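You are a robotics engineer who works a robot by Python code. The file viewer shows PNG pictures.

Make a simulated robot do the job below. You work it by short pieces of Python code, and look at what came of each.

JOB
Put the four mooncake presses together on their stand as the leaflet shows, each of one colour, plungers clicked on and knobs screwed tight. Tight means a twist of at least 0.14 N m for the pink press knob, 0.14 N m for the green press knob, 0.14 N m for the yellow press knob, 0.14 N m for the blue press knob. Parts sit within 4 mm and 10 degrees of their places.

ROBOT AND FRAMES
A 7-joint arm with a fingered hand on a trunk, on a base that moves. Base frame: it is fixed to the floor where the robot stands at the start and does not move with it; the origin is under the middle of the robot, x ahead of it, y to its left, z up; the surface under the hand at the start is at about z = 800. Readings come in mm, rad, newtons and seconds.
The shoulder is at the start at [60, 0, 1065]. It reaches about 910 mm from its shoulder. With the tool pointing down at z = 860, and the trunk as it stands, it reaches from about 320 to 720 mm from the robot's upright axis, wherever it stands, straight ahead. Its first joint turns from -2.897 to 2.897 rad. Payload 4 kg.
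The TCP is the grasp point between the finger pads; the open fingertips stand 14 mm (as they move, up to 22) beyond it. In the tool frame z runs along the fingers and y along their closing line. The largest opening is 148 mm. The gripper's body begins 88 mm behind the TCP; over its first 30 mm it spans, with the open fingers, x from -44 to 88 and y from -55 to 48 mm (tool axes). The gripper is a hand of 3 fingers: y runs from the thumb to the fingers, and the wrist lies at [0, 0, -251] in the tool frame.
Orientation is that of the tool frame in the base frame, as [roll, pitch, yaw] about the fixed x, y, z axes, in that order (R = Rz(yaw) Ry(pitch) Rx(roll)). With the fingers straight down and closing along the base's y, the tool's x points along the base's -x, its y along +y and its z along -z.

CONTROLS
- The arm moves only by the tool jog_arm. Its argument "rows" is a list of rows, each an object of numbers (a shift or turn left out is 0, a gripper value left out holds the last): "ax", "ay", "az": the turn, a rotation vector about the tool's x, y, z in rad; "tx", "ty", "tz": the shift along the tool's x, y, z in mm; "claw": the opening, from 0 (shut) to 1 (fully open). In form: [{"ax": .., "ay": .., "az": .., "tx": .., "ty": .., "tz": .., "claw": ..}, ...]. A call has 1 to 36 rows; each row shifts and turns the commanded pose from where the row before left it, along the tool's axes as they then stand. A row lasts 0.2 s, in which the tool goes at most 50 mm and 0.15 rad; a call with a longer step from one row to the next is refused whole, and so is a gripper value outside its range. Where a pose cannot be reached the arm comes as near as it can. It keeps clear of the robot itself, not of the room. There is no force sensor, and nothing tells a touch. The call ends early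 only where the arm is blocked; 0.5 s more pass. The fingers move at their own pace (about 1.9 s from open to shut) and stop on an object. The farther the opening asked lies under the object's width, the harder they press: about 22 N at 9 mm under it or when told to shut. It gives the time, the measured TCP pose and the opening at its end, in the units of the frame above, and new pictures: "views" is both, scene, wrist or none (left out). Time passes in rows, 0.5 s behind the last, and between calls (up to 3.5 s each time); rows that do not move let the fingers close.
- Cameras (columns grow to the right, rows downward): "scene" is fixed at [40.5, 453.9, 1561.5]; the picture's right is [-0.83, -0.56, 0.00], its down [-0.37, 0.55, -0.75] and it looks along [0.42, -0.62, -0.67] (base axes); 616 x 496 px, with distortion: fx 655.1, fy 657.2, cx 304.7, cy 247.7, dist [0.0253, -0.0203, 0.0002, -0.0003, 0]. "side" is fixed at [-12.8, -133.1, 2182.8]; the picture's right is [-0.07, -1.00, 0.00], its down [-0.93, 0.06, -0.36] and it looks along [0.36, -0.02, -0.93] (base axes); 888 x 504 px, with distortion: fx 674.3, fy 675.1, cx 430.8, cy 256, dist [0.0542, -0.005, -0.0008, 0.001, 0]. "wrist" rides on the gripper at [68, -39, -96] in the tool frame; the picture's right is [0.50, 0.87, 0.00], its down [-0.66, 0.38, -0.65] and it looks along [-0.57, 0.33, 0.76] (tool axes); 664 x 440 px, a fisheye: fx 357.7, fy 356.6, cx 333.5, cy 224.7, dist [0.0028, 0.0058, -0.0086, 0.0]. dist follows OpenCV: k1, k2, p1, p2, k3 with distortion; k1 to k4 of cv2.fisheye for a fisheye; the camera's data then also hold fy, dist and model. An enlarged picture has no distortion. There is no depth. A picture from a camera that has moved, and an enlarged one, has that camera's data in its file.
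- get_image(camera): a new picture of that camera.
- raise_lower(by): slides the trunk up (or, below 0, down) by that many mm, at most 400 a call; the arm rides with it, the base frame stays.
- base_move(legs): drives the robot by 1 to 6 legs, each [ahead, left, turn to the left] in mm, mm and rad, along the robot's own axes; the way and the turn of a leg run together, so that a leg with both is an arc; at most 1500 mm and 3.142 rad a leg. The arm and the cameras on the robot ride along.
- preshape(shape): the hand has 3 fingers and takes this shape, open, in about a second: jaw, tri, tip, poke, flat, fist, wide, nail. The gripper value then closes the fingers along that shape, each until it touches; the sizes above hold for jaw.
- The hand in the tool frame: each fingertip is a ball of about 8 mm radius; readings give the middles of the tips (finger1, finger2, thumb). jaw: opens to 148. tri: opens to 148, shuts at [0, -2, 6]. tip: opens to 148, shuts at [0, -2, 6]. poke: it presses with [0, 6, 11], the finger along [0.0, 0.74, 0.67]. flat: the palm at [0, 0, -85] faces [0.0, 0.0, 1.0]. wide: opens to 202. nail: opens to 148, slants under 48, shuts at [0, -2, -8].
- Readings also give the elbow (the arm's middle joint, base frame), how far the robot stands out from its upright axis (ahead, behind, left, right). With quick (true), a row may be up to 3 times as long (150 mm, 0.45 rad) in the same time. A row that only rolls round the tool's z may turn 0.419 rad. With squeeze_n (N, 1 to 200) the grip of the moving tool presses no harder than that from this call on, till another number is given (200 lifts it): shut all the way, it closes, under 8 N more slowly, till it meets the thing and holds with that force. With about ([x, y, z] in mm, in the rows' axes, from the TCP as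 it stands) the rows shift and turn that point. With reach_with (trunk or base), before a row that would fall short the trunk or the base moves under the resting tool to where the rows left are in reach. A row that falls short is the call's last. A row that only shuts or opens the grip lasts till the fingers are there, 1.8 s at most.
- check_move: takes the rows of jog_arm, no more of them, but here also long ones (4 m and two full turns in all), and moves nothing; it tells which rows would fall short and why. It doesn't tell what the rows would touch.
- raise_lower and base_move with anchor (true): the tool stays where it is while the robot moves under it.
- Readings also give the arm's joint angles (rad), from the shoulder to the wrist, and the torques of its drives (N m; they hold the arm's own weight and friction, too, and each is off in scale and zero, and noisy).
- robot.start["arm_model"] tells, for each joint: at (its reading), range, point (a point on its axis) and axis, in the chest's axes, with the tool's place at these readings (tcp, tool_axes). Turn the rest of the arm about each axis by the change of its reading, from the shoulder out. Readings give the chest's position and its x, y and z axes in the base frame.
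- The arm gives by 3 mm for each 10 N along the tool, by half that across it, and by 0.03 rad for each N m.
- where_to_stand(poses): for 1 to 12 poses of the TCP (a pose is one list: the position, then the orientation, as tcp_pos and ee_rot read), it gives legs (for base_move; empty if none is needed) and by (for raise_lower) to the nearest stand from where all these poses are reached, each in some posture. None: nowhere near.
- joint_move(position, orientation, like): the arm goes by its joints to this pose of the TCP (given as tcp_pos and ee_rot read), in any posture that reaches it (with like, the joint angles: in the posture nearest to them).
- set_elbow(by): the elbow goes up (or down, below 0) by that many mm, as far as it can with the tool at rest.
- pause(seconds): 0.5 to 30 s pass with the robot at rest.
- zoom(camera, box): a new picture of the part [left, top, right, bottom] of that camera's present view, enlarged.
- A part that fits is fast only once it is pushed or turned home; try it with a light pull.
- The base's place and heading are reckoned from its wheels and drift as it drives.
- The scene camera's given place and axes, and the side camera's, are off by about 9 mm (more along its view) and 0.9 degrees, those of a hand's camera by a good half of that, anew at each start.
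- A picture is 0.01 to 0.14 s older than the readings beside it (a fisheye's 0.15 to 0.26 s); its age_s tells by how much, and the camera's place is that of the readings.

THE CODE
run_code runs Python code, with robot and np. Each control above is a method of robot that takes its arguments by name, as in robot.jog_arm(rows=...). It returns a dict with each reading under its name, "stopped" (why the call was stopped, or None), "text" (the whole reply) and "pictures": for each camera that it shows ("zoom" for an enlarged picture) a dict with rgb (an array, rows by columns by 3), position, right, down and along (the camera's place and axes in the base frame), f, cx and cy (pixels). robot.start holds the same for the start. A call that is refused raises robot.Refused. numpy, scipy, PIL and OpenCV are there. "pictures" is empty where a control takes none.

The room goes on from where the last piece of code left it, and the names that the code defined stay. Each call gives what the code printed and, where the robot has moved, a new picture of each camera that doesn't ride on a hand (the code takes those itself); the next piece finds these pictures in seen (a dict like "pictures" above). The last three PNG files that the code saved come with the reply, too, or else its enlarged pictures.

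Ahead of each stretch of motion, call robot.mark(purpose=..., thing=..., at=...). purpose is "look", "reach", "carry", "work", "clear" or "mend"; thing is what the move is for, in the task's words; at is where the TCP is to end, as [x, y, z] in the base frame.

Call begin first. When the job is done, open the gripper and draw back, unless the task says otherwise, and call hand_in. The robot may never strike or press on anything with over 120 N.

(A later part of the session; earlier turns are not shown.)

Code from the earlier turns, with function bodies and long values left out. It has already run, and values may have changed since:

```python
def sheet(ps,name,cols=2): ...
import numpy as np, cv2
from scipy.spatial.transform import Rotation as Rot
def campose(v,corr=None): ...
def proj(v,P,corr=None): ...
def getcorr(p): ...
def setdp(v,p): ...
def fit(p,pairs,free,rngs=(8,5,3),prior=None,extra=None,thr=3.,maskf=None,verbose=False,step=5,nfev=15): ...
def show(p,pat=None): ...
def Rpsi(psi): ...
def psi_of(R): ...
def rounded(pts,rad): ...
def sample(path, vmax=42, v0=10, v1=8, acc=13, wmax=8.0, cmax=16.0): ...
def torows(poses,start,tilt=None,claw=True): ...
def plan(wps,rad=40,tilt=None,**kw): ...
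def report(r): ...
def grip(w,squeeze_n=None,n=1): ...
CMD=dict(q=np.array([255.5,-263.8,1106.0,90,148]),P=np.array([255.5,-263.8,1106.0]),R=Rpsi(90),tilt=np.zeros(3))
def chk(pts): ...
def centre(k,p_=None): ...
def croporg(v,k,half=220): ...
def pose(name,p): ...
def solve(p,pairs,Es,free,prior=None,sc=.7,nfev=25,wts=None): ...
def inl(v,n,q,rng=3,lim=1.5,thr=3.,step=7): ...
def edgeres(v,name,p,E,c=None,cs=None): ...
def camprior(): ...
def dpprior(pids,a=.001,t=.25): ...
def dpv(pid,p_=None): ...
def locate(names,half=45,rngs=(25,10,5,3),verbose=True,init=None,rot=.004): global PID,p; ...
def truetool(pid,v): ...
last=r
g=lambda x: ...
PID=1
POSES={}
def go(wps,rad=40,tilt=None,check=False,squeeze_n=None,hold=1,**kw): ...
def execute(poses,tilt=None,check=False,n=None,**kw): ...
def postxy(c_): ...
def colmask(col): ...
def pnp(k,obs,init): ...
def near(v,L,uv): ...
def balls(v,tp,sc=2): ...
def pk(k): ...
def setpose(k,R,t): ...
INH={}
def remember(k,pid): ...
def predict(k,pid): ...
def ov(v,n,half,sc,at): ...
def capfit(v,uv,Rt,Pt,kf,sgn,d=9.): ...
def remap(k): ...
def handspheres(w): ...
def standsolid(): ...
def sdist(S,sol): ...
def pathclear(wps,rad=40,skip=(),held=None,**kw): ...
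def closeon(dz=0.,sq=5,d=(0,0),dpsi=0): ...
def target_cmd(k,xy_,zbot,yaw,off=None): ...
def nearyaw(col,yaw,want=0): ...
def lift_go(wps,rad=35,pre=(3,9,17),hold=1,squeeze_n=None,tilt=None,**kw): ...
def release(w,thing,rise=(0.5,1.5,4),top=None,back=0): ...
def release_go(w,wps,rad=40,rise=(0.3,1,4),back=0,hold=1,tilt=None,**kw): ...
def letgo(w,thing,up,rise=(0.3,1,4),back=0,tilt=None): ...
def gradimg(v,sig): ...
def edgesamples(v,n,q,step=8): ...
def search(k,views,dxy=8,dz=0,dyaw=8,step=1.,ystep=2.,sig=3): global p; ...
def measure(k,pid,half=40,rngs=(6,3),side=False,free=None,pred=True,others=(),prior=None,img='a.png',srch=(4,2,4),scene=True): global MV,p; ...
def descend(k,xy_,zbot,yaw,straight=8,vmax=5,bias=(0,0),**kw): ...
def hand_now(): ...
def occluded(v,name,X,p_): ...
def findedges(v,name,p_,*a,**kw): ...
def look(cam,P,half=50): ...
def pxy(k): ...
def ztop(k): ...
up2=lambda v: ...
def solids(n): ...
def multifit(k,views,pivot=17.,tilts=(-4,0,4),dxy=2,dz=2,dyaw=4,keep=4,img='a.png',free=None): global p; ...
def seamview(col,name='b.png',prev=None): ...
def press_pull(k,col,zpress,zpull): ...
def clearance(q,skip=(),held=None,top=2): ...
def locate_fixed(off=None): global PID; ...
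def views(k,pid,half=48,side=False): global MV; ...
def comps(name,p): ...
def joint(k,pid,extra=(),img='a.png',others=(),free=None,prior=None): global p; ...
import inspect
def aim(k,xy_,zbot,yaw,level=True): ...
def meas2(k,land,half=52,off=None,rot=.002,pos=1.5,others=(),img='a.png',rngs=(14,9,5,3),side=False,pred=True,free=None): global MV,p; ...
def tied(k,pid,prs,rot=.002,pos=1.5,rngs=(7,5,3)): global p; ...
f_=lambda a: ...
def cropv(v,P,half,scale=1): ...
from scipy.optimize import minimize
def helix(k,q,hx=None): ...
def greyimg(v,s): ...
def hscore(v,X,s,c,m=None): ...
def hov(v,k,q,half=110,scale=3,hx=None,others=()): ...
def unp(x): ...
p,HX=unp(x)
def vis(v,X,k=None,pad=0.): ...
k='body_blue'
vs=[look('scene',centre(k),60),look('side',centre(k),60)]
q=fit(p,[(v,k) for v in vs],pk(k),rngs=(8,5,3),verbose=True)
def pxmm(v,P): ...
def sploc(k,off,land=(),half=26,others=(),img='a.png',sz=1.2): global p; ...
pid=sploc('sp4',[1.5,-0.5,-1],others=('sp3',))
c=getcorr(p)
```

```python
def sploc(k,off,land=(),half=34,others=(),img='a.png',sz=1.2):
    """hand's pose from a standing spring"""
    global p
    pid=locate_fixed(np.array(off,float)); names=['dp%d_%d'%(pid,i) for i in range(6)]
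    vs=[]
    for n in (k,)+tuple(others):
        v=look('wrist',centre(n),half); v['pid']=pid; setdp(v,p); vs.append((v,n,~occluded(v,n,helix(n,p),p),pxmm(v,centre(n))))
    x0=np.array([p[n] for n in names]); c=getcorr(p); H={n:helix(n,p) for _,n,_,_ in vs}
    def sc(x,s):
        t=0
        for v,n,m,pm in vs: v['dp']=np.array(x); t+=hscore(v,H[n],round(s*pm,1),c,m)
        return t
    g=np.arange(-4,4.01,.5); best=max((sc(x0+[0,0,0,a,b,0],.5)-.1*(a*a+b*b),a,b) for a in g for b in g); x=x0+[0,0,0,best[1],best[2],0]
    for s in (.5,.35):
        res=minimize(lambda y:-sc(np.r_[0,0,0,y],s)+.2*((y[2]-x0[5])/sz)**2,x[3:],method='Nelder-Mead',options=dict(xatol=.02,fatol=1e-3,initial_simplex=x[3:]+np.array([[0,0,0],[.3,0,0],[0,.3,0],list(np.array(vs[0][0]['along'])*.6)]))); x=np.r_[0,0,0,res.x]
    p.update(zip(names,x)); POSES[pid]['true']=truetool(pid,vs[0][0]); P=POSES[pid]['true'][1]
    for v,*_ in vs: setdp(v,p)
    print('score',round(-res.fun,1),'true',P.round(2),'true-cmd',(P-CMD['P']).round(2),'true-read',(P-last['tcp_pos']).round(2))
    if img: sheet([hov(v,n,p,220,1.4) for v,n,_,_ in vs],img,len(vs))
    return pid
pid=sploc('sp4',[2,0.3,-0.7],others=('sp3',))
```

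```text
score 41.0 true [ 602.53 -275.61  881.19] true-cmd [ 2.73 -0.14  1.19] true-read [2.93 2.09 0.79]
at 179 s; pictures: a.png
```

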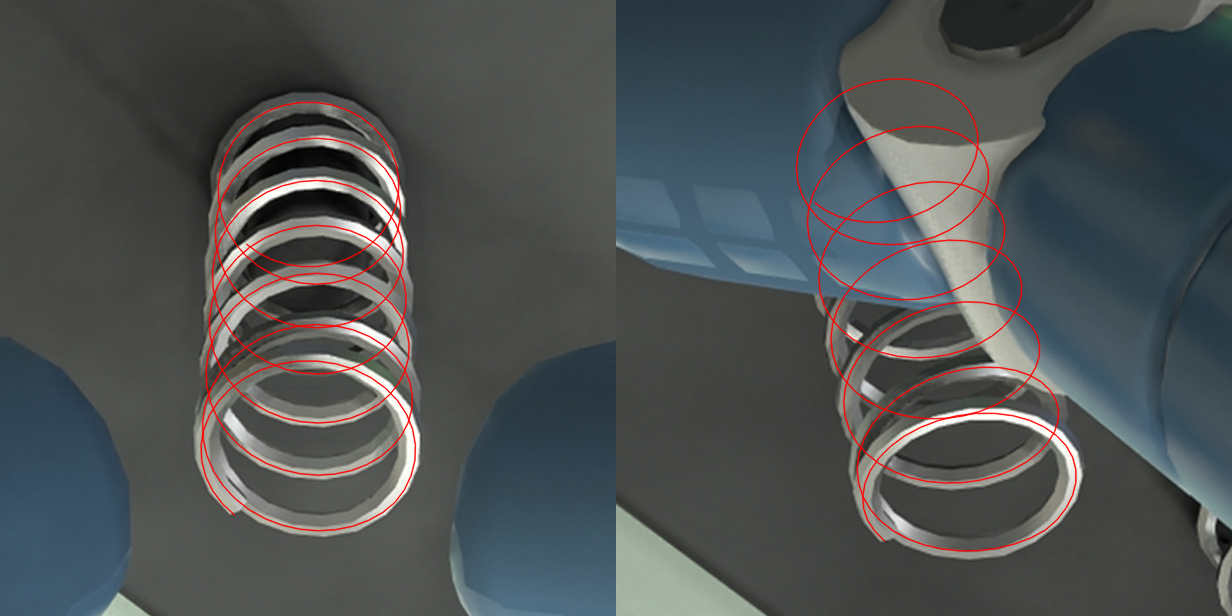

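```python
off=np.array([3.0,0.6,0.2]); gx,gy=pxy('sp4')
r=go([(gx-off[0],gy-off[1],868),(gx-off[0],gy-off[1],846.5)],rad=5,v0=6,v1=3,hold=0)
r=closeon(0,5)
def spfit(k,vs,free=(0,1,2,3,4,5),rng=2.,tilt=4,prior=None,img='a.png',verbose=True,others=()):
    """pose of a spring in the given views; the pivot is the grip's height"""
    global p
    c=getcorr(p); R0,t0=pose(k,p); piv=np.array([0,0,22.]); G=t0+R0@piv; X0=helix(k,p)
    for v in vs:
        if v['cam']=='wrist': setdp(v,p)
    info=[(v,~occluded(v,k,X0,p),pxmm(v,G)) for v in vs]; L=(X0-G)
    def tf(x): 
        D=Rot.from_rotvec(np.radians([x[3],x[4],0])).as_matrix()@Rot.from_rotvec(R0[:,2]*np.radians(x[5])).as_matrix(); return D
    sg=np.array(prior if prior is not None else [3,3,2,5,5,8.])
    def sc(x,s):
        X=L@tf(x).T+G+x[:3]; return sum(hscore(v,X,round(s*pm,1),c,m) for v,m,pm in info)-.5*((x/sg)**2).sum()
    rs=np.random.RandomState(0); cand=[np.zeros(6)]+[rs.uniform(-1,1,6)*[rng,rng,rng*.7,tilt,tilt,2] for _ in range(1500)]
    cand=sorted(cand,key=lambda x:-sc(x,.6))[:6]; out=[]
    for x in cand:
        for s in (.6,.35):
            res=minimize(lambda y:-sc(y,s),x,method='Nelder-Mead',options=dict(xatol=.02,fatol=1e-3,maxfev=700,initial_simplex=x+np.r_[np.zeros((1,6)),np.diag([.3,.3,.3,1,1,3])])); x=res.x
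        out.append((res.fun,x))
    out.sort(key=lambda a:a[0]); x=out[0][1]
    if verbose: print([(round(-f,1),y.round(1).tolist()) for f,y in out[:3]])
    D=tf(x); setpose(k,D@R0,G+x[:3]+D@(t0-G))
    print(k,[round(float(p[s]),2) for s in pk(k)],'bottom',round(p['zmat']+p[k+'.dz'],2))
    if img:
        ims=[]
        for v,m,pm in info:
            hf=int(pm*28); im=hov(v,k,p,hf,310/hf); ims.append(im)
        sheet(ims,img,len(ims))
k='sp4'; pid=locate_fixed(off)
vw=look('wrist',centre(k),36); vw['pid']=pid
vs=[vw,look('scene',centre(k),30)]
spfit(k,vs); remember(k,pid)
```

```text
t 180.5 stopped None tcp [599.5, -275.9, 846.3] err [ 0.5 -0.6 -0.2] roterr [ 0.03 -0.06 -0.15] psi 89.85 w 29.1
   tips [[19.4, 10.8, 7.3], [-19.9, 10.8, 6.2], [0.7, -23.3, 5.4]] q [0.29, 1.03, -0.375, 1.061, 0.36, 1.108, -2.224] tau [0.63, -17.02, -3.0, -4.51, -0.07, -0.19, -0.07] chest 1065.0
t 181.8 stopped None tcp [599.6, -276.0, 846.6] err [ 0.6 -0.7  0.1] roterr [ 0.03 -0.17 -0.15] psi 89.85 w 10.1
   tips [[12.2, 6.1, 5.6], [-12.7, 7.9, 5.5], [0.1, -13.1, 6.1]] q [0.29, 1.028, -0.375, 1.061, 0.36, 1.108, -2.224] tau [0.64, -16.58, -3.19, -4.62, -0.06, -0.14, -0.07] chest 1065.0
[(np.float64(28.1), [-0.3, 1.1, 1.1, -1.7, -0.7, -1.0]), (np.float64(28.1), [-0.4, 1.1, 1.2, -1.6, -0.7, -0.2]), (np.float64(28.1), [-0.4, 1.1, 1.2, -1.6, -0.7, -0.2])]
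sp4 [601.93, -274.24, 1.14, -1.66, -0.69, -15.51] bottom 814.89
in hand [ 0.13  0.43 31.81]
at 182 s; pictures: scene, side, a.png
```

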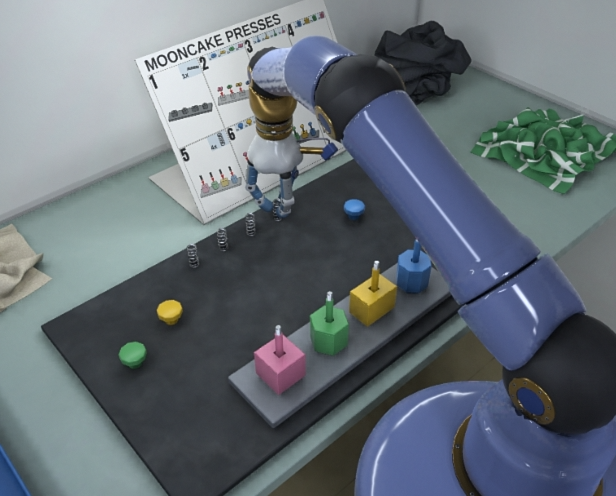

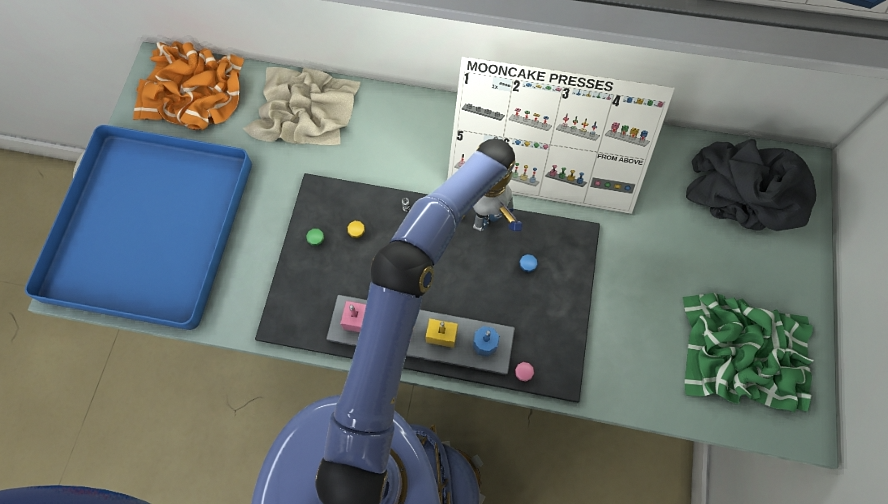

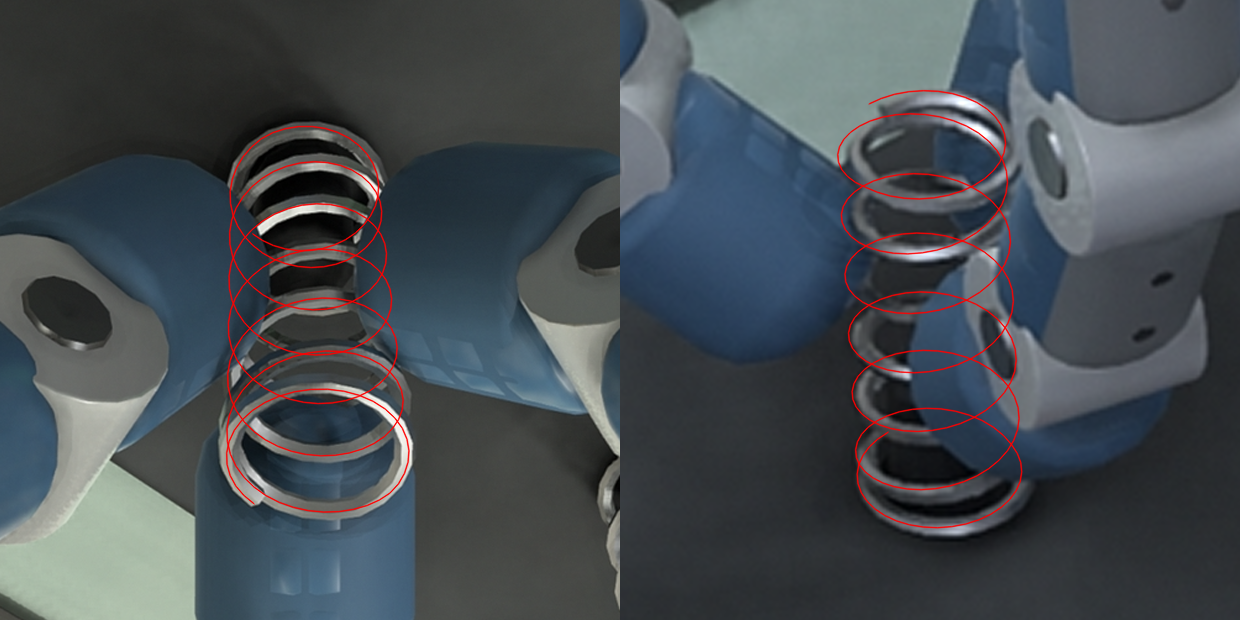

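```python
def studxy(col):
    R,t=pose('plg_'+col,p); return (t+R@[0,0,64])[:2]
tgt=studxy('blue'); c0=CMD['q'].copy(); off=np.array([1.0,0.3,-1.0])
t=np.r_[tgt-off[:2],936+32.3-off[2]]
robot.mark(purpose='carry',thing='spring for the blue press',at=[tgt[0],tgt[1],910])
f_=lambda a:c0[:2]+(t[:2]-c0[:2])*a
wp=[(c0[0],c0[1],915),(*f_(.6),988),(t[0],t[1],988),(t[0],t[1],t[2])]
r=lift_go(wp,rad=22,pre=(3,9,17),v1=4)
def spfit(k,vs,rng=2.,tilt=4,prior=None,img='a.png',verbose=True,hand=1.0,others=(),N=1200):
    """pose of a spring in the given views; the hand's own offset is free too"""
    global p
    c=getcorr(p); R0,t0=pose(k,p); G=t0+R0@[0,0,22.]; X0=helix(k,p)
    for v in vs:
        if v['cam']=='wrist': setdp(v,p); dp0=np.array(v['dp']); pid=v['pid']
    info=[(v,~occluded(v,k,X0,p),pxmm(v,G)) for v in vs]; L=X0-G
    tf=lambda x:Rot.from_rotvec(np.radians([x[3],x[4],0])).as_matrix()@Rot.from_rotvec(R0[:,2]*np.radians(x[5])).as_matrix()
    sg=np.r_[prior if prior is not None else [3,3,2,5,5,6.],[hand]*3]
    def sc(x,s,only=None):
        X=L@tf(x).T+G+x[:3]; t=0
        for v,m,pm in info:
            if v['cam']=='wrist':
                if only in (None,'w'): t+=hscore(v,X,round(s*pm,1),c,m)
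            elif only in (None,'f'): t+=1.5*hscore(v,X+x[6:],round(s*pm,1),c,m)
        return t-.5*((x/sg)**2).sum()
    rs=np.random.RandomState(0); cand=[np.zeros(9)]+[np.r_[rs.uniform(-1,1,6)*[rng,rng,rng*.7,tilt,tilt,2],0,0,0] for _ in range(N)]
    cand=sorted(cand,key=lambda x:-sc(x,.6,'w'))[:4]; out=[]
    for x in cand:
        hs=[np.r_[x[:6],rs.uniform(-2,2,3)*hand] for _ in range(200)]; x=max(hs+[x],key=lambda y:sc(y,.6,'f'))
        for s in (.6,.35):
            res=minimize(lambda y:-sc(y,s),x,method='Nelder-Mead',options=dict(xatol=.02,fatol=1e-3,maxfev=1200,adaptive=True,initial_simplex=x+np.r_[np.zeros((1,9)),np.diag([.3,.3,.3,1,1,3,.3,.3,.3])])); x=res.x
        out.append((res.fun,x))
    out.sort(key=lambda a:a[0]); x=out[0][1]
    if verbose: print([(round(-float(f),1),y.round(1).tolist()) for f,y in out[:2]])
    D=tf(x); setpose(k,D@R0,G+x[:3]+x[6:]+D@(t0-G))
    for i in range(3): p['dp%d_%d'%(pid,3+i)]+=x[6+i]
    for v in vs:
        if v['cam']=='wrist': setdp(v,p); POSES[pid]['true']=truetool(pid,v)
    print(k,[round(float(p[s]),2) for s in pk(k)],'bottom',round(p['zmat']+p[k+'.dz'],2),'true-cmd',(POSES[pid]['true'][1]-CMD['P']).round(2)); remember(k,pid)
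    if img:
        ims=[]
        for v,m,pm in info:
            hf=int(pm*34); im,M=cropv(v,centre(k)-[0,0,8],hf,310/hf)
            U=proj(v,helix(k,p),c)@M[:,:2].T+M[:,2]; cv2.polylines(im,[np.round(U*16).astype(np.int32)],False,(255,0,0),1,cv2.LINE_AA,4)
            for col in others:
                R,t_=pose('plg_'+col,p); a=np.linspace(0,2*np.pi,40)
                for rr,h in ((3.0,p['h_stud']),(p['r_stud'],p['h_stud']-1.1),(p['r_rod'],p['h_rod']-.8)):
                    U=proj(v,np.c_[rr*np.cos(a),rr*np.sin(a),a*0+h]@R.T+t_,c)@M[:,:2].T+M[:,2]; cv2.polylines(im,[np.round(U*16).astype(np.int32)],False,(0,255,255),1,cv2.LINE_AA,4)
            ims.append(im)
        sheet(ims,img,len(ims))
pid=locate(['body_blue','body_yellow','plg_yellow'],half=45,rot=.002,init=[1.5,0.5,-1])
predict(k,pid); vw=look('wrist',centre(k)-[0,0,6],42); vw['pid']=pid
vs=[vw,look('scene',centre(k),36)]
spfit(k,vs,hand=.6,others=('blue',)); print(tgt)
```

```text
t 185.2 stopped None tcp [317.3, -249.2, 967.6] err [-0.5 -0.5 -1.7] roterr [ 0.03 -0.17 -0.15] psi 89.85 w 10.6
   tips [[12.2, 6.1, 5.6], [-12.7, 7.9, 5.5], [0.1, -13.1, 6.1]] q [0.244, 0.164, -0.569, 2.11, 0.117, 0.894, -2.449] tau [0.33, -6.99, -0.89, -4.65, -0.14, -0.12, -0.02] chest 1065.2
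[('body_blue', 'wrist', 245, 215, 0.33), ('body_yellow', 'wrist', 129, 123, 0.22), ('plg_yellow', 'wrist', 0, 0, None)]
pid 78 true [ 317.95 -249.45  968.36] true-read [ 0.65 -0.25  0.76] true-cmd [ 0.13 -0.75 -0.94] rot true-cmd [ 0.18 -0.45 -0.11]
[(36.6, [0.5, 0.3, 0.2, 0.8, -0.7, 4.5, 0.0, -0.2, 0.2]), (36.6, [0.5, 0.3, 0.2, 0.8, -0.7, 3.1, 0.1, -0.2, 0.2])]
sp4 [318.89, -248.55, 123.18, -0.69, -1.72, -10.96] bottom 936.93 true-cmd [ 0.18 -0.96 -0.76]
in hand [-0.64  1.02 31.61]
[ 318.82173194 -248.40116593]
at 185 s; pictures: scene, side, a.png
```

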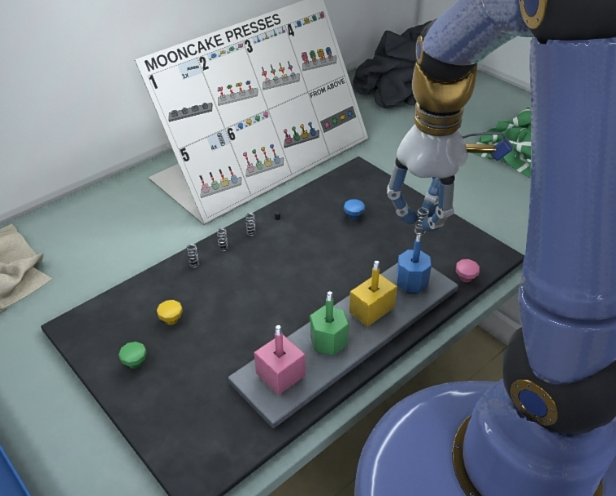

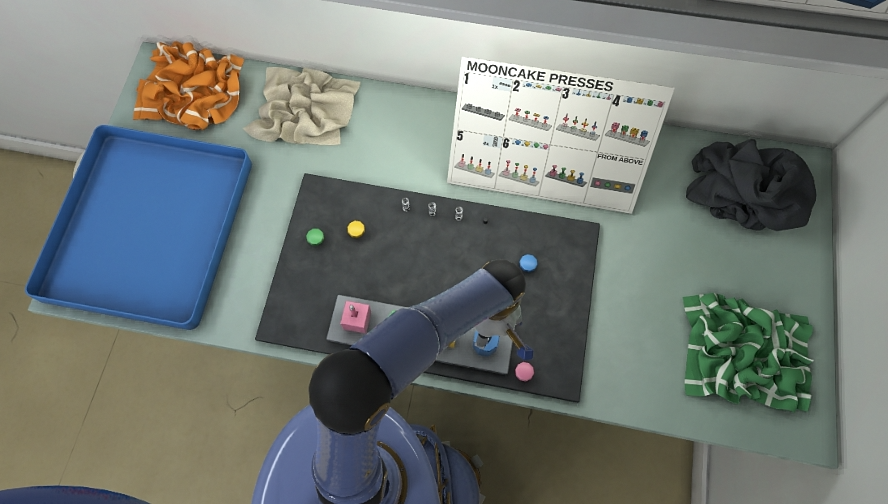

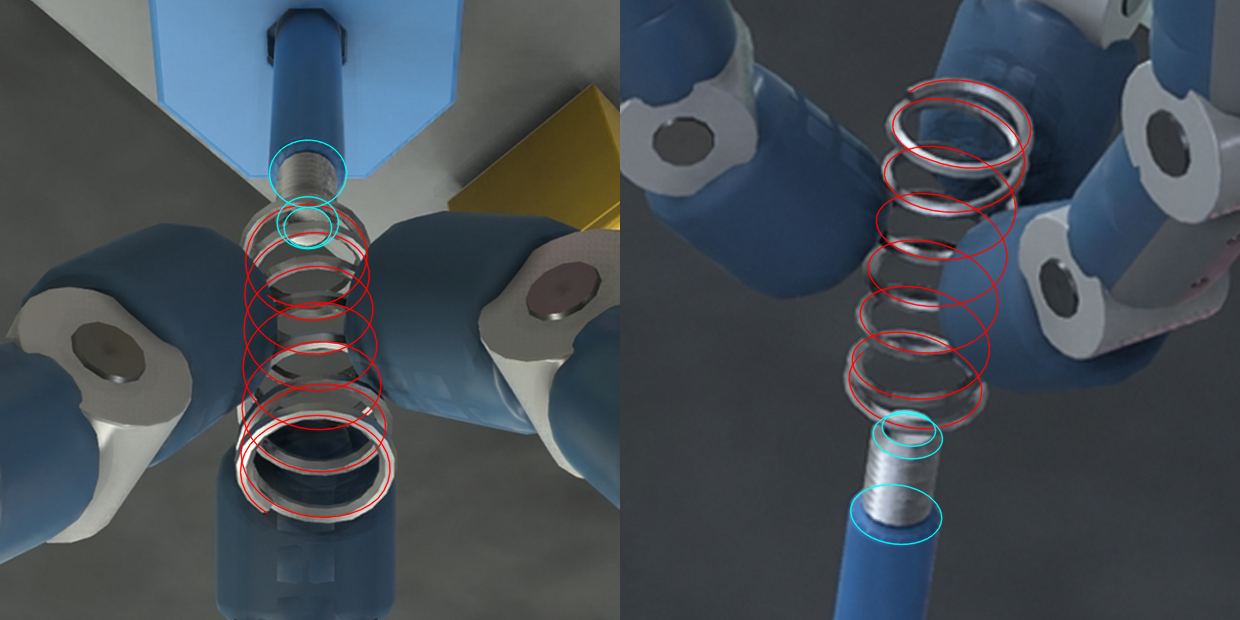

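```python
def spdown(k,col,zb=878.6,frac=.8):
    p[k+'.rx']*=frac; p[k+'.ry']*=frac
    q1,tl=aim(k,studxy(col),zb,p[k+'.yaw']); c0=CMD['q'].copy(); d=q1-c0; print(d.round(2),np.degrees(tl).round(2))
    zs=[-1.5,-4,-8,-13,-19,-26,-34,-42,-49,d[2]+4.5,d[2]+1.5,d[2],d[2]]
    ps=[c0+[d[0]*a,d[1]*a,z,0,0] for a,z in zip([.6]+[1]*20,zs)]
    return execute(ps,tilt=tl,n=2)
r=spdown(k,'blue')
pid=locate_fixed(POSES[PID]['true'][1]-POSES[PID]['cmd'][1]); predict(k,pid)
vw=look('wrist',centre(k),42); vw['pid']=pid
spfit(k,[vw,look('scene',centre(k),36)],hand=.8,others=('blue',),rng=1,tilt=2,N=300)
```

```text
[  0.69  -0.16 -58.33   0.     0.  ] [0.56 1.37 0.  ]
t 187.9 stopped None tcp [320.1, -248.9, 908.4] err [ 1.6 -0.  -2.6] roterr [ 0.05 -0.23 -0.16] psi 89.85 w 11.4
   tips [[12.2, 6.1, 5.6], [-12.7, 7.9, 5.5], [0.1, -13.1, 6.1]] q [0.298, 0.305, -0.524, 2.155, 0.211, 0.752, -2.527] tau [0.52, -8.52, -1.53, -3.51, -0.09, -0.13, -0.05] chest 1065.3
[(41.2, [-0.2, -0.1, 0.3, 0.8, 1.2, 4.7, 0.5, 0.1, 0.1]), (41.2, [-0.2, -0.1, 0.3, 0.8, 1.1, 4.6, 0.5, 0.1, 0.1])]
sp4 [318.49, -248.16, 65.3, 0.52, 1.16, -6.37] bottom 879.05 true-cmd [ 0.73 -0.88 -0.64]
in hand [ 0.06  1.26 31.3 ]
at 188 s; pictures: scene, side, a.png
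```

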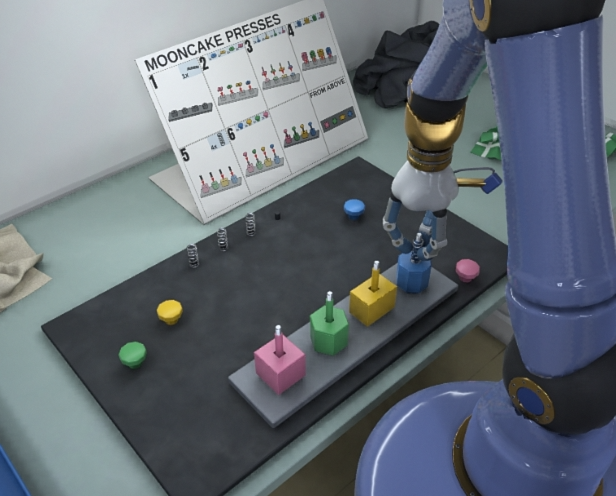

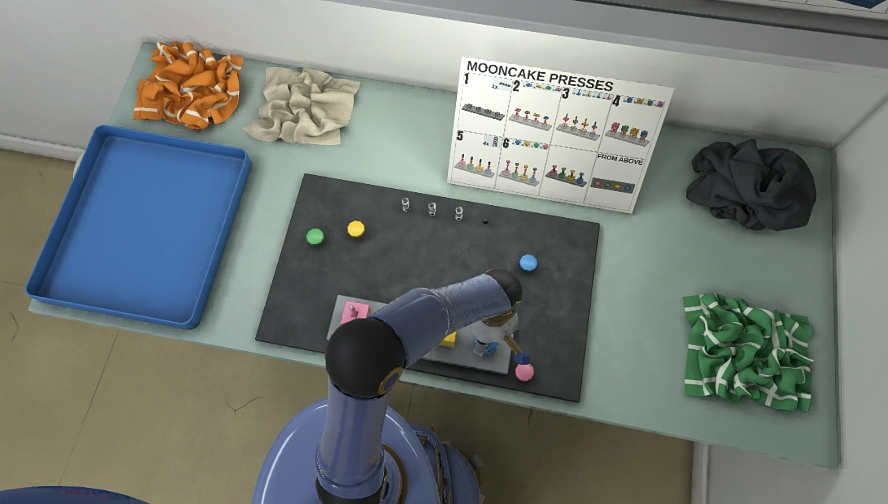

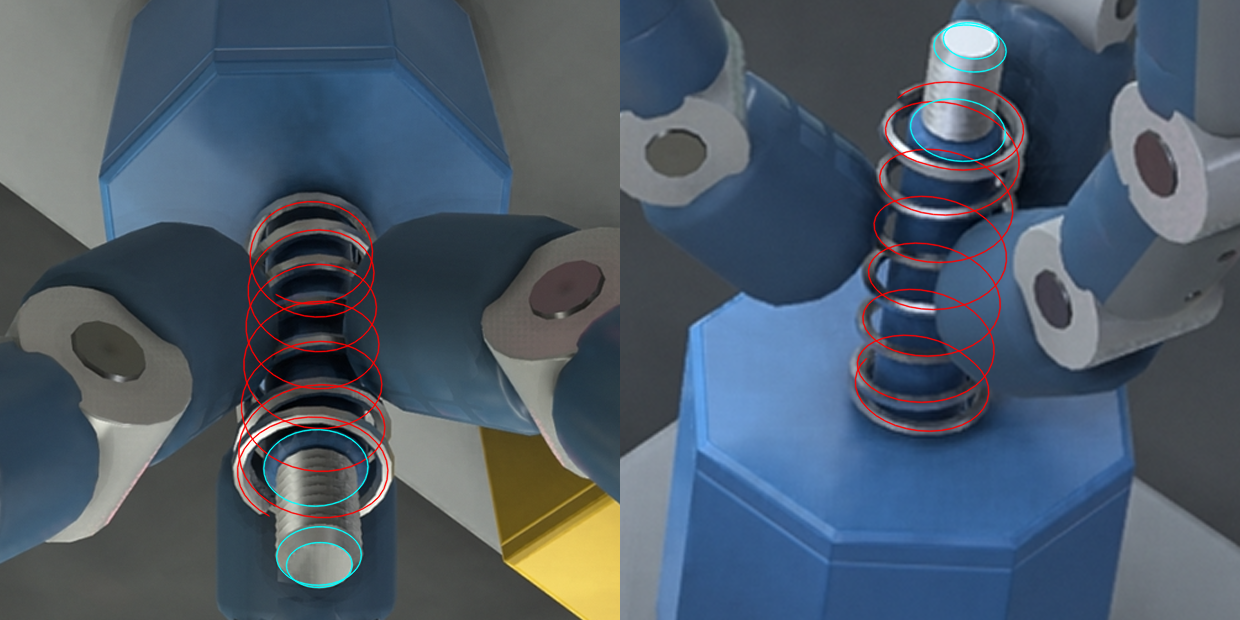

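```python
def setspring(k,col):
    for s,x in zip(pk(k),(*studxy(col),878.1-p['zmat'],0,0,p[k+'.yaw'])): p[s]=x
def tospring(k,thing,done,offg):
    gx,gy=pxy(k); c0=CMD['q'].copy()
    letgo(30,done,940)
    wp=[(c0[0],c0[1],965),(gx-offg[0],gy-offg[1],935,90,30),(gx-offg[0],gy-offg[1],878)]
    print(pathclear(wp,26))
    robot.mark(purpose='reach',thing=thing,at=[gx,gy,846])
    return go(wp,rad=26,v0=20,tilt=(0,0,0))
setspring('sp4','blue')
r=tospring('sp3','spring for the yellow press','spring on the blue press',np.array([2.8,0.6,0]))
pid=sploc('sp3',[2.8,0.6,-0.3],others=('sp2',),sz=.8)
```

```text
t 190.5 stopped None tcp [318.5, -248.2, 939.0] err [-0.   0.7 -1. ] roterr [-0.06 -0.34 -0.15] psi 89.85 w 28.3
   tips [[20.4, 11.0, 5.8], [-20.4, 11.4, 6.5], [0.4, -22.9, 6.3]] q [0.274, 0.239, -0.539, 2.129, 0.155, 0.833, -2.477] tau [0.95, -7.46, -1.4, -4.35, 0.04, -0.07, -0.1] chest 1065.2
[(9.1, 'plg_blue', [321.0, -248.0, 938.0]), (14.3, 'sp4', [321.0, -248.0, 938.0]), (16.9, 'sp3', [616.0, -216.0, 876.0]), (33.1, 'sp2', [616.0, -216.0, 876.0])]
t 193.2 stopped None tcp [614.0, -217.1, 877.5] err [-0.3  0.  -0.5] roterr [ 0.15 -0.   -0.15] psi 89.85 w 28.4
   tips [[20.4, 11.0, 5.8], [-20.4, 11.4, 6.5], [0.4, -22.9, 6.3]] q [0.185, 0.946, -0.367, 1.117, 0.328, 1.133, -2.119] tau [1.33, -16.28, -2.72, -4.43, -0.04, -0.18, -0.13] chest 1063.5
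score 40.8 true [ 615.67 -216.02  876.77] true-cmd [ 1.4   1.1  -1.23] true-read [ 1.67  1.08 -0.73]
at 193 s; pictures: scene, side, a.png
```

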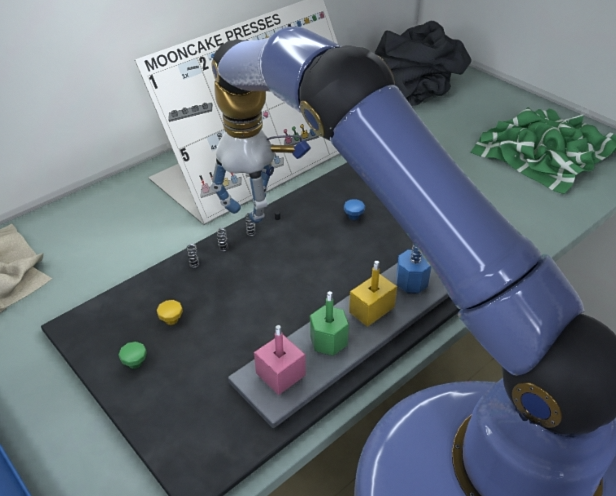

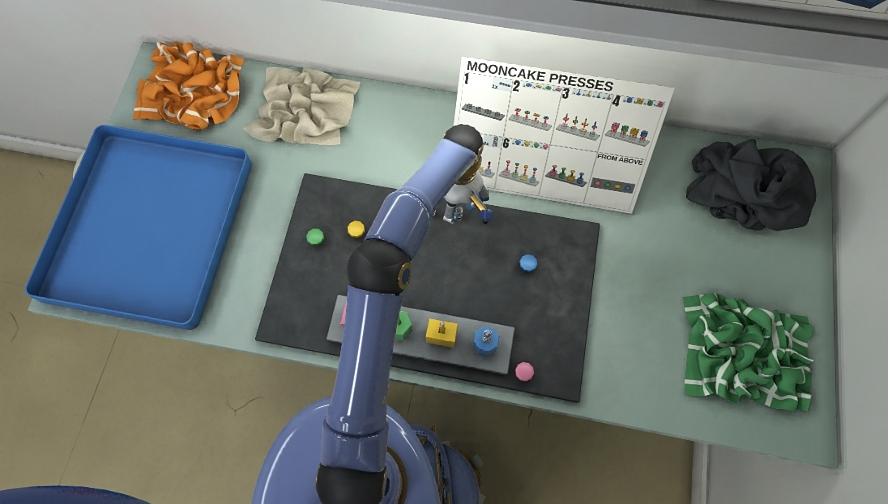

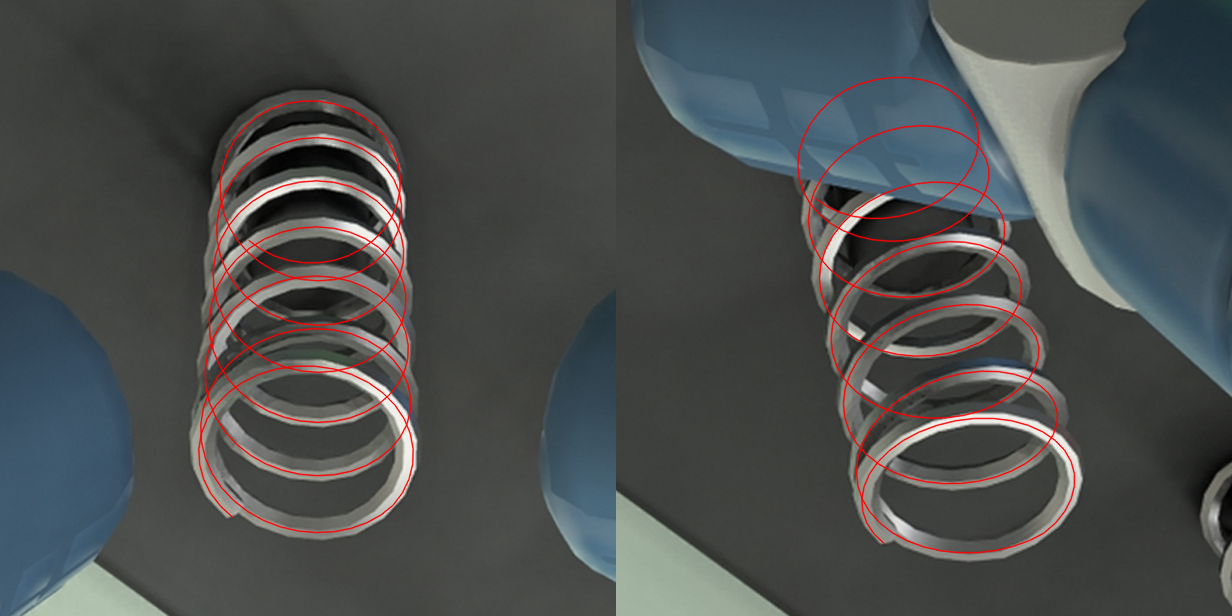

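```python
def grabspring(k,off):
    gx,gy=pxy(k)
    go([(gx-off[0],gy-off[1],868),(gx-off[0],gy-off[1],846.4-off[2])],rad=5,v0=6,v1=3,hold=0)
    closeon(0,5)
    pid=locate_fixed(np.array(off)); vw=look('wrist',centre(k),36); vw['pid']=pid
    spfit(k,[vw,look('scene',centre(k),30)],N=600)
k='sp3'; grabspring(k,[1.6,1.2,-1.0])
```

```text
t 194.4 stopped None tcp [615.5, -217.1, 846.3] err [ 0.   0.6 -1.1] roterr [ 0.15 -0.   -0.15] psi 89.85 w 28.4
   tips [[20.4, 11.0, 5.8], [-20.4, 11.4, 6.5], [0.4, -22.9, 6.3]] q [0.175, 0.998, -0.386, 1.126, 0.367, 1.082, -2.14] tau [0.52, -16.63, -3.36, -4.3, -0.06, -0.21, -0.09] chest 1064.0
t 195.8 stopped None tcp [615.7, -217.2, 846.3] err [ 0.2  0.5 -1.1] roterr [ 0.15 -0.   -0.15] psi 89.85 w 10.2
   tips [[12.4, 6.8, 5.5], [-11.8, 7.0, 6.2], [0.1, -12.6, 6.8]] q [0.175, 0.998, -0.386, 1.126, 0.367, 1.082, -2.14] tau [0.69, -16.48, -3.19, -4.58, -0.04, -0.11, -0.07] chest 1064.0
[(34.5, [-0.7, 1.4, 1.0, -1.3, -2.1, 0.5, -0.6, -0.4, -0.1]), (34.5, [-0.7, 1.4, 0.9, -1.3, -2.1, 0.6, -0.6, -0.5, -0.1])]
sp3 [616.57, -216.03, 0.93, -1.25, -2.09, -13.95] bottom 814.68 true-cmd [ 0.98  0.77 -1.06]
in hand [-0.05  0.88 31.66]
at 196 s; pictures: scene, side, a.png
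```

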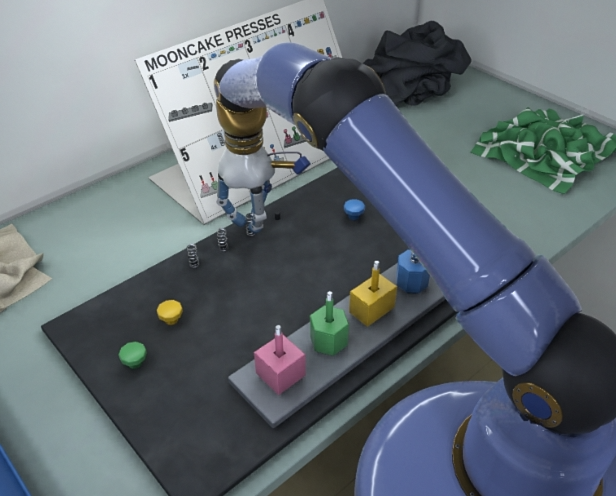

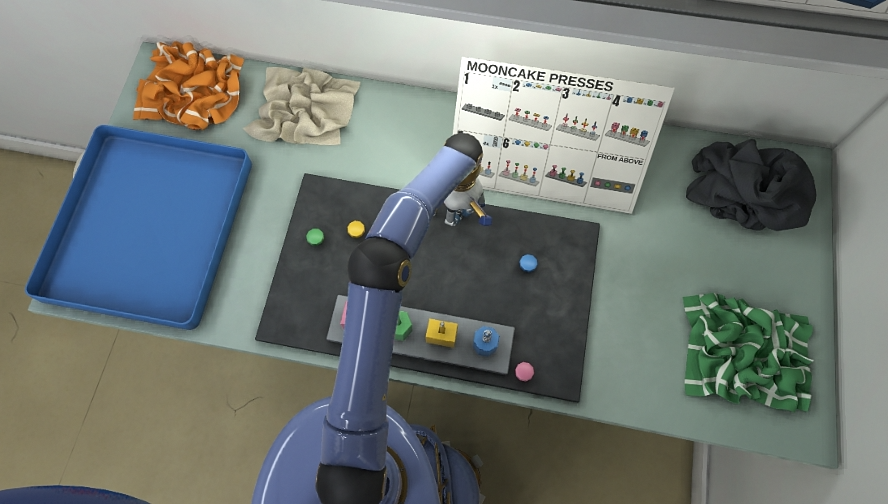

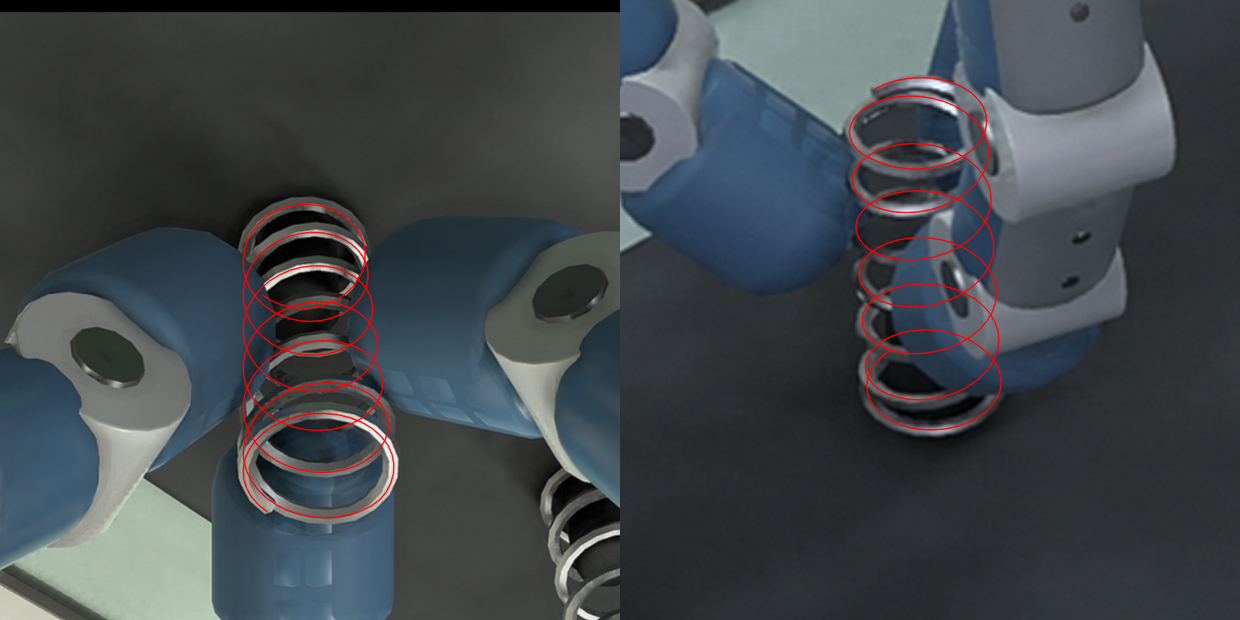

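```python
def carryspring(k,col,off,land):
    global pid
    tgt=studxy(col); c0=CMD['q'].copy(); off=np.array(off)
    t=np.r_[tgt-(CMD['R']@INH[k][1])[:2]-off[:2],935.5+INH[k][1][2]-off[2]]
    robot.mark(purpose='carry',thing='spring for the %s press'%col,at=[tgt[0],tgt[1],910])
    f_=lambda a:c0[:2]+(t[:2]-c0[:2])*a
    lift_go([(c0[0],c0[1],915),(*f_(.6),987),(t[0],t[1],987),(t[0],t[1],t[2])],rad=22,pre=(3,9,17),v1=4)
    pid=locate(land,half=45,rot=.002,init=[1.0,0.5,-0.5])
    predict(k,pid); vw=look('wrist',centre(k)-[0,0,6],42); vw['pid']=pid
    spfit(k,[vw,look('scene',centre(k),36)],hand=.6,others=(col,),N=600); print(tgt)
carryspring(k,'yellow',[0.3,0.8,-1],['body_yellow','body_green'])
```

```text
t 199.5 stopped None tcp [341.7, -163.8, 966.5] err [ 0.3 -0.6 -1.7] roterr [ 0.15 -0.   -0.15] psi 89.85 w 10.2
   tips [[12.4, 6.8, 5.5], [-11.8, 7.0, 6.2], [0.1, -12.6, 6.8]] q [0.017, 0.066, -0.525, 2.218, 0.045, 0.866, -2.14] tau [0.68, -5.87, -0.46, -4.63, -0.07, -0.09, -0.01] chest 1064.2
[('body_yellow', 'wrist', 303, 229, 0.49), ('body_green', 'wrist', 118, 109, 0.33)]
pid 82 true [ 342.01 -164.02  966.74] true-read [ 0.31 -0.22  0.24] true-cmd [ 0.64 -0.83 -1.43] rot true-cmd [ 0.52 -0.15 -0.09]
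[(38.4, [0.3, 0.5, -0.1, 0.8, 0.3, 2.4, 0.0, -0.2, 0.1]), (38.4, [0.3, 0.5, -0.1, 0.8, 0.3, 2.3, 0.0, -0.2, 0.0])]
sp3 [342.32, -162.23, 121.27, -0.05, -1.85, -11.63] bottom 935.02 true-cmd [ 0.66 -0.99 -1.37]
in hand [-0.21  1.66 31.79]
[ 341.72445668 -161.50525108]
at 199 s; pictures: scene, side, a.png
```

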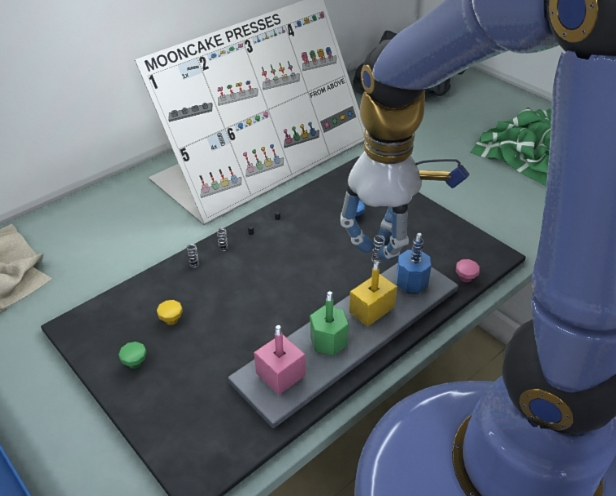

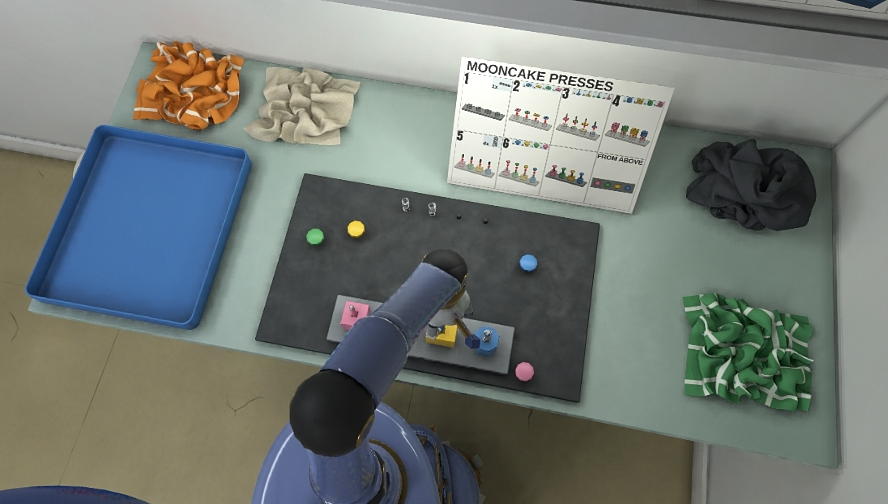

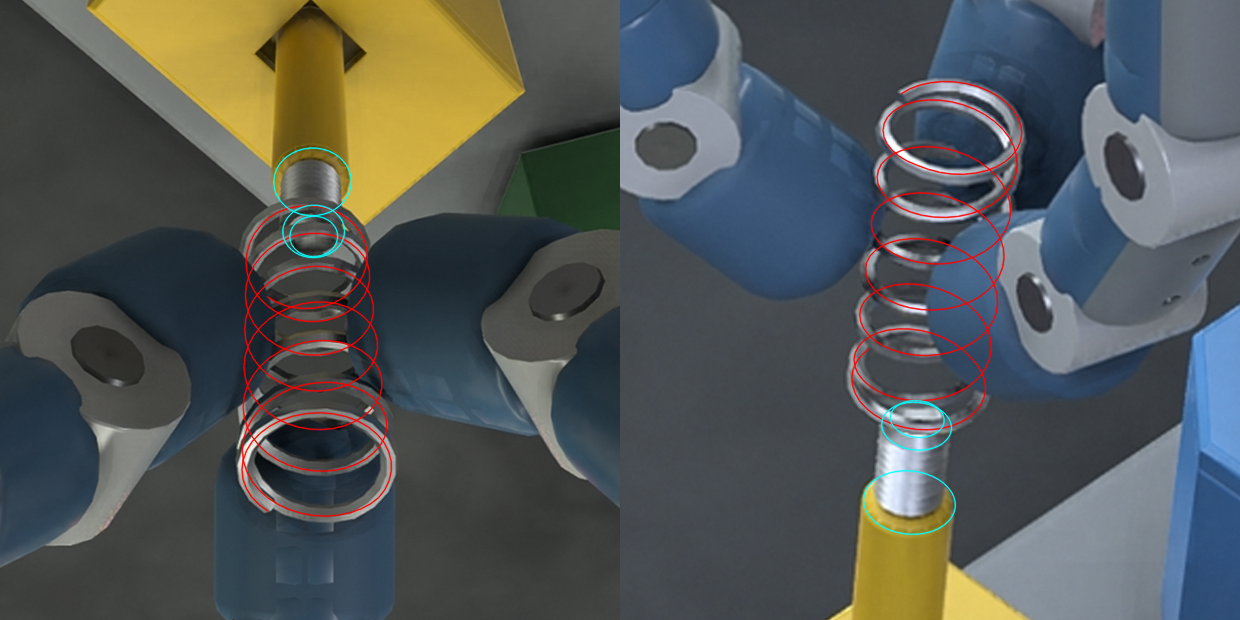

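```python
def spcheck(k,col):
    pid=locate_fixed(POSES[PID]['true'][1]-POSES[PID]['cmd'][1]); predict(k,pid)
    vw=look('wrist',centre(k),42); vw['pid']=pid
    spfit(k,[vw,look('scene',centre(k),36)],hand=.8,others=(col,),rng=1,tilt=2,N=300)
r=spdown(k,'yellow',frac=.5); spcheck(k,'yellow')
```

```text
[ -0.09   0.71 -56.42   0.     0.  ] [0.02 0.92 0.  ]
t 202.6 stopped None tcp [341.7, -162.1, 910.4] err [ 0.4  0.4 -1.3] roterr [ 0.12 -0.29 -0.15] psi 89.85 w 10.9
   tips [[12.4, 6.8, 5.5], [-11.8, 7.0, 6.2], [0.4, -12.4, 5.5]] q [0.058, 0.202, -0.499, 2.283, 0.147, 0.696, -2.232] tau [1.24, -7.26, -1.12, -3.46, -0.02, -0.18, -0.12] chest 1064.2
[(45.1, [-0.1, -0.0, 0.0, -0.2, 0.3, 1.6, -0.2, 0.2, -0.2]), (45.1, [-0.1, -0.0, 0.0, -0.2, 0.3, 1.6, -0.2, 0.2, -0.2])]
sp3 [341.34, -161.65, 64.62, -0.63, -0.64, -10.09] bottom 878.37 true-cmd [ 0.45 -0.79 -1.59]
in hand [ 0.    1.54 31.78]
at 203 s; pictures: scene, side, a.png
```

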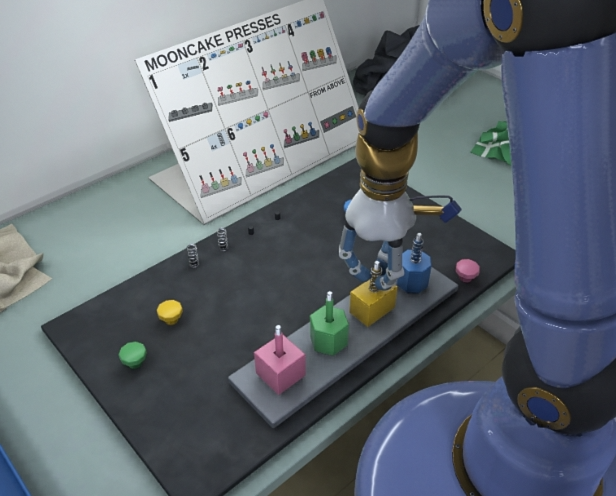

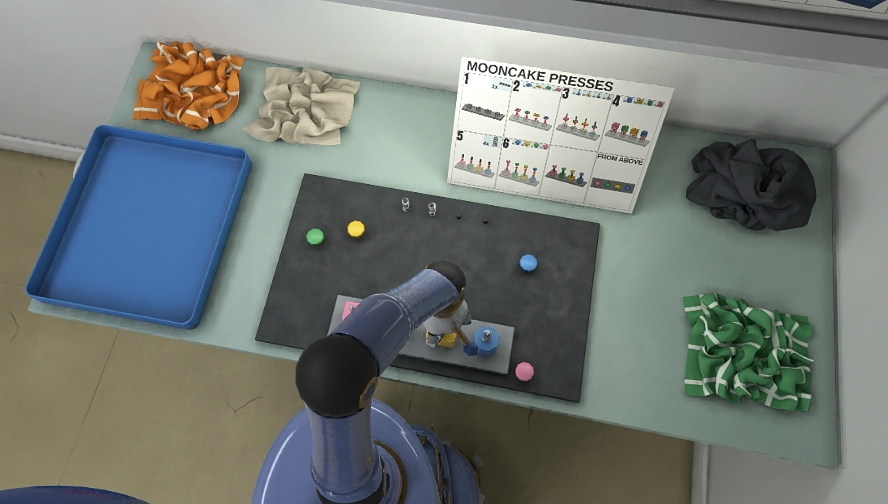

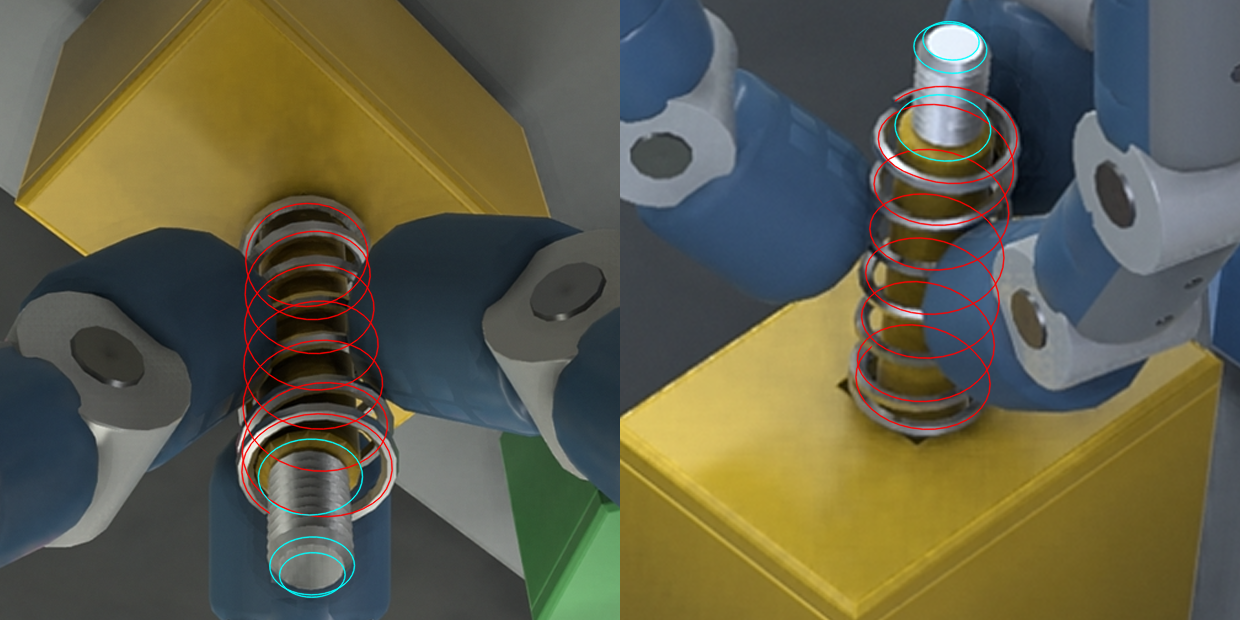

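```python
setspring('sp3','yellow')
r=tospring('sp2','spring for the green press','spring on the yellow press',np.array([1.8,1.1,0]))
pid=sploc('sp2',[1.8,1.1,-1],others=('sp1',),sz=.8)
```

```text
t 205.3 stopped None tcp [341.4, -163.4, 936.3] err [ 0.1 -0.9 -3.7] roterr [-0.12  0.05 -0.09] psi 89.91 w 29.0
   tips [[20.4, 11.2, 5.8], [-19.4, 10.2, 5.9], [-0.1, -22.9, 5.4]] q [0.038, 0.138, -0.511, 2.25, 0.08, 0.787, -2.171] tau [0.43, -6.92, -0.87, -3.91, -0.12, -0.05, -0.04] chest 1064.2
[(9.1, 'plg_yellow', [343.0, -162.0, 938.0]), (14.2, 'sp3', [343.0, -162.0, 938.0]), (16.8, 'sp2', [632.0, -159.0, 876.0]), (33.5, 'sp1', [632.0, -159.0, 876.0])]
t 208.0 stopped None tcp [630.8, -159.2, 874.4] err [ 0.5  0.1 -3.6] roterr [ 0.26  0.17 -0.09] psi 89.91 w 28.8
   tips [[20.4, 11.2, 5.8], [-19.4, 10.2, 5.9], [-0.1, -22.9, 5.4]] q [0.086, 0.944, -0.363, 1.131, 0.33, 1.126, -2.021] tau [0.38, -16.49, -2.96, -4.48, -0.05, -0.18, -0.1] chest 1064.5
score 38.7 true [ 632.41 -158.    875.37] true-cmd [ 2.11  1.32 -2.63] true-read [1.61 1.2  0.97]
at 208 s; pictures: scene, side, a.png
```

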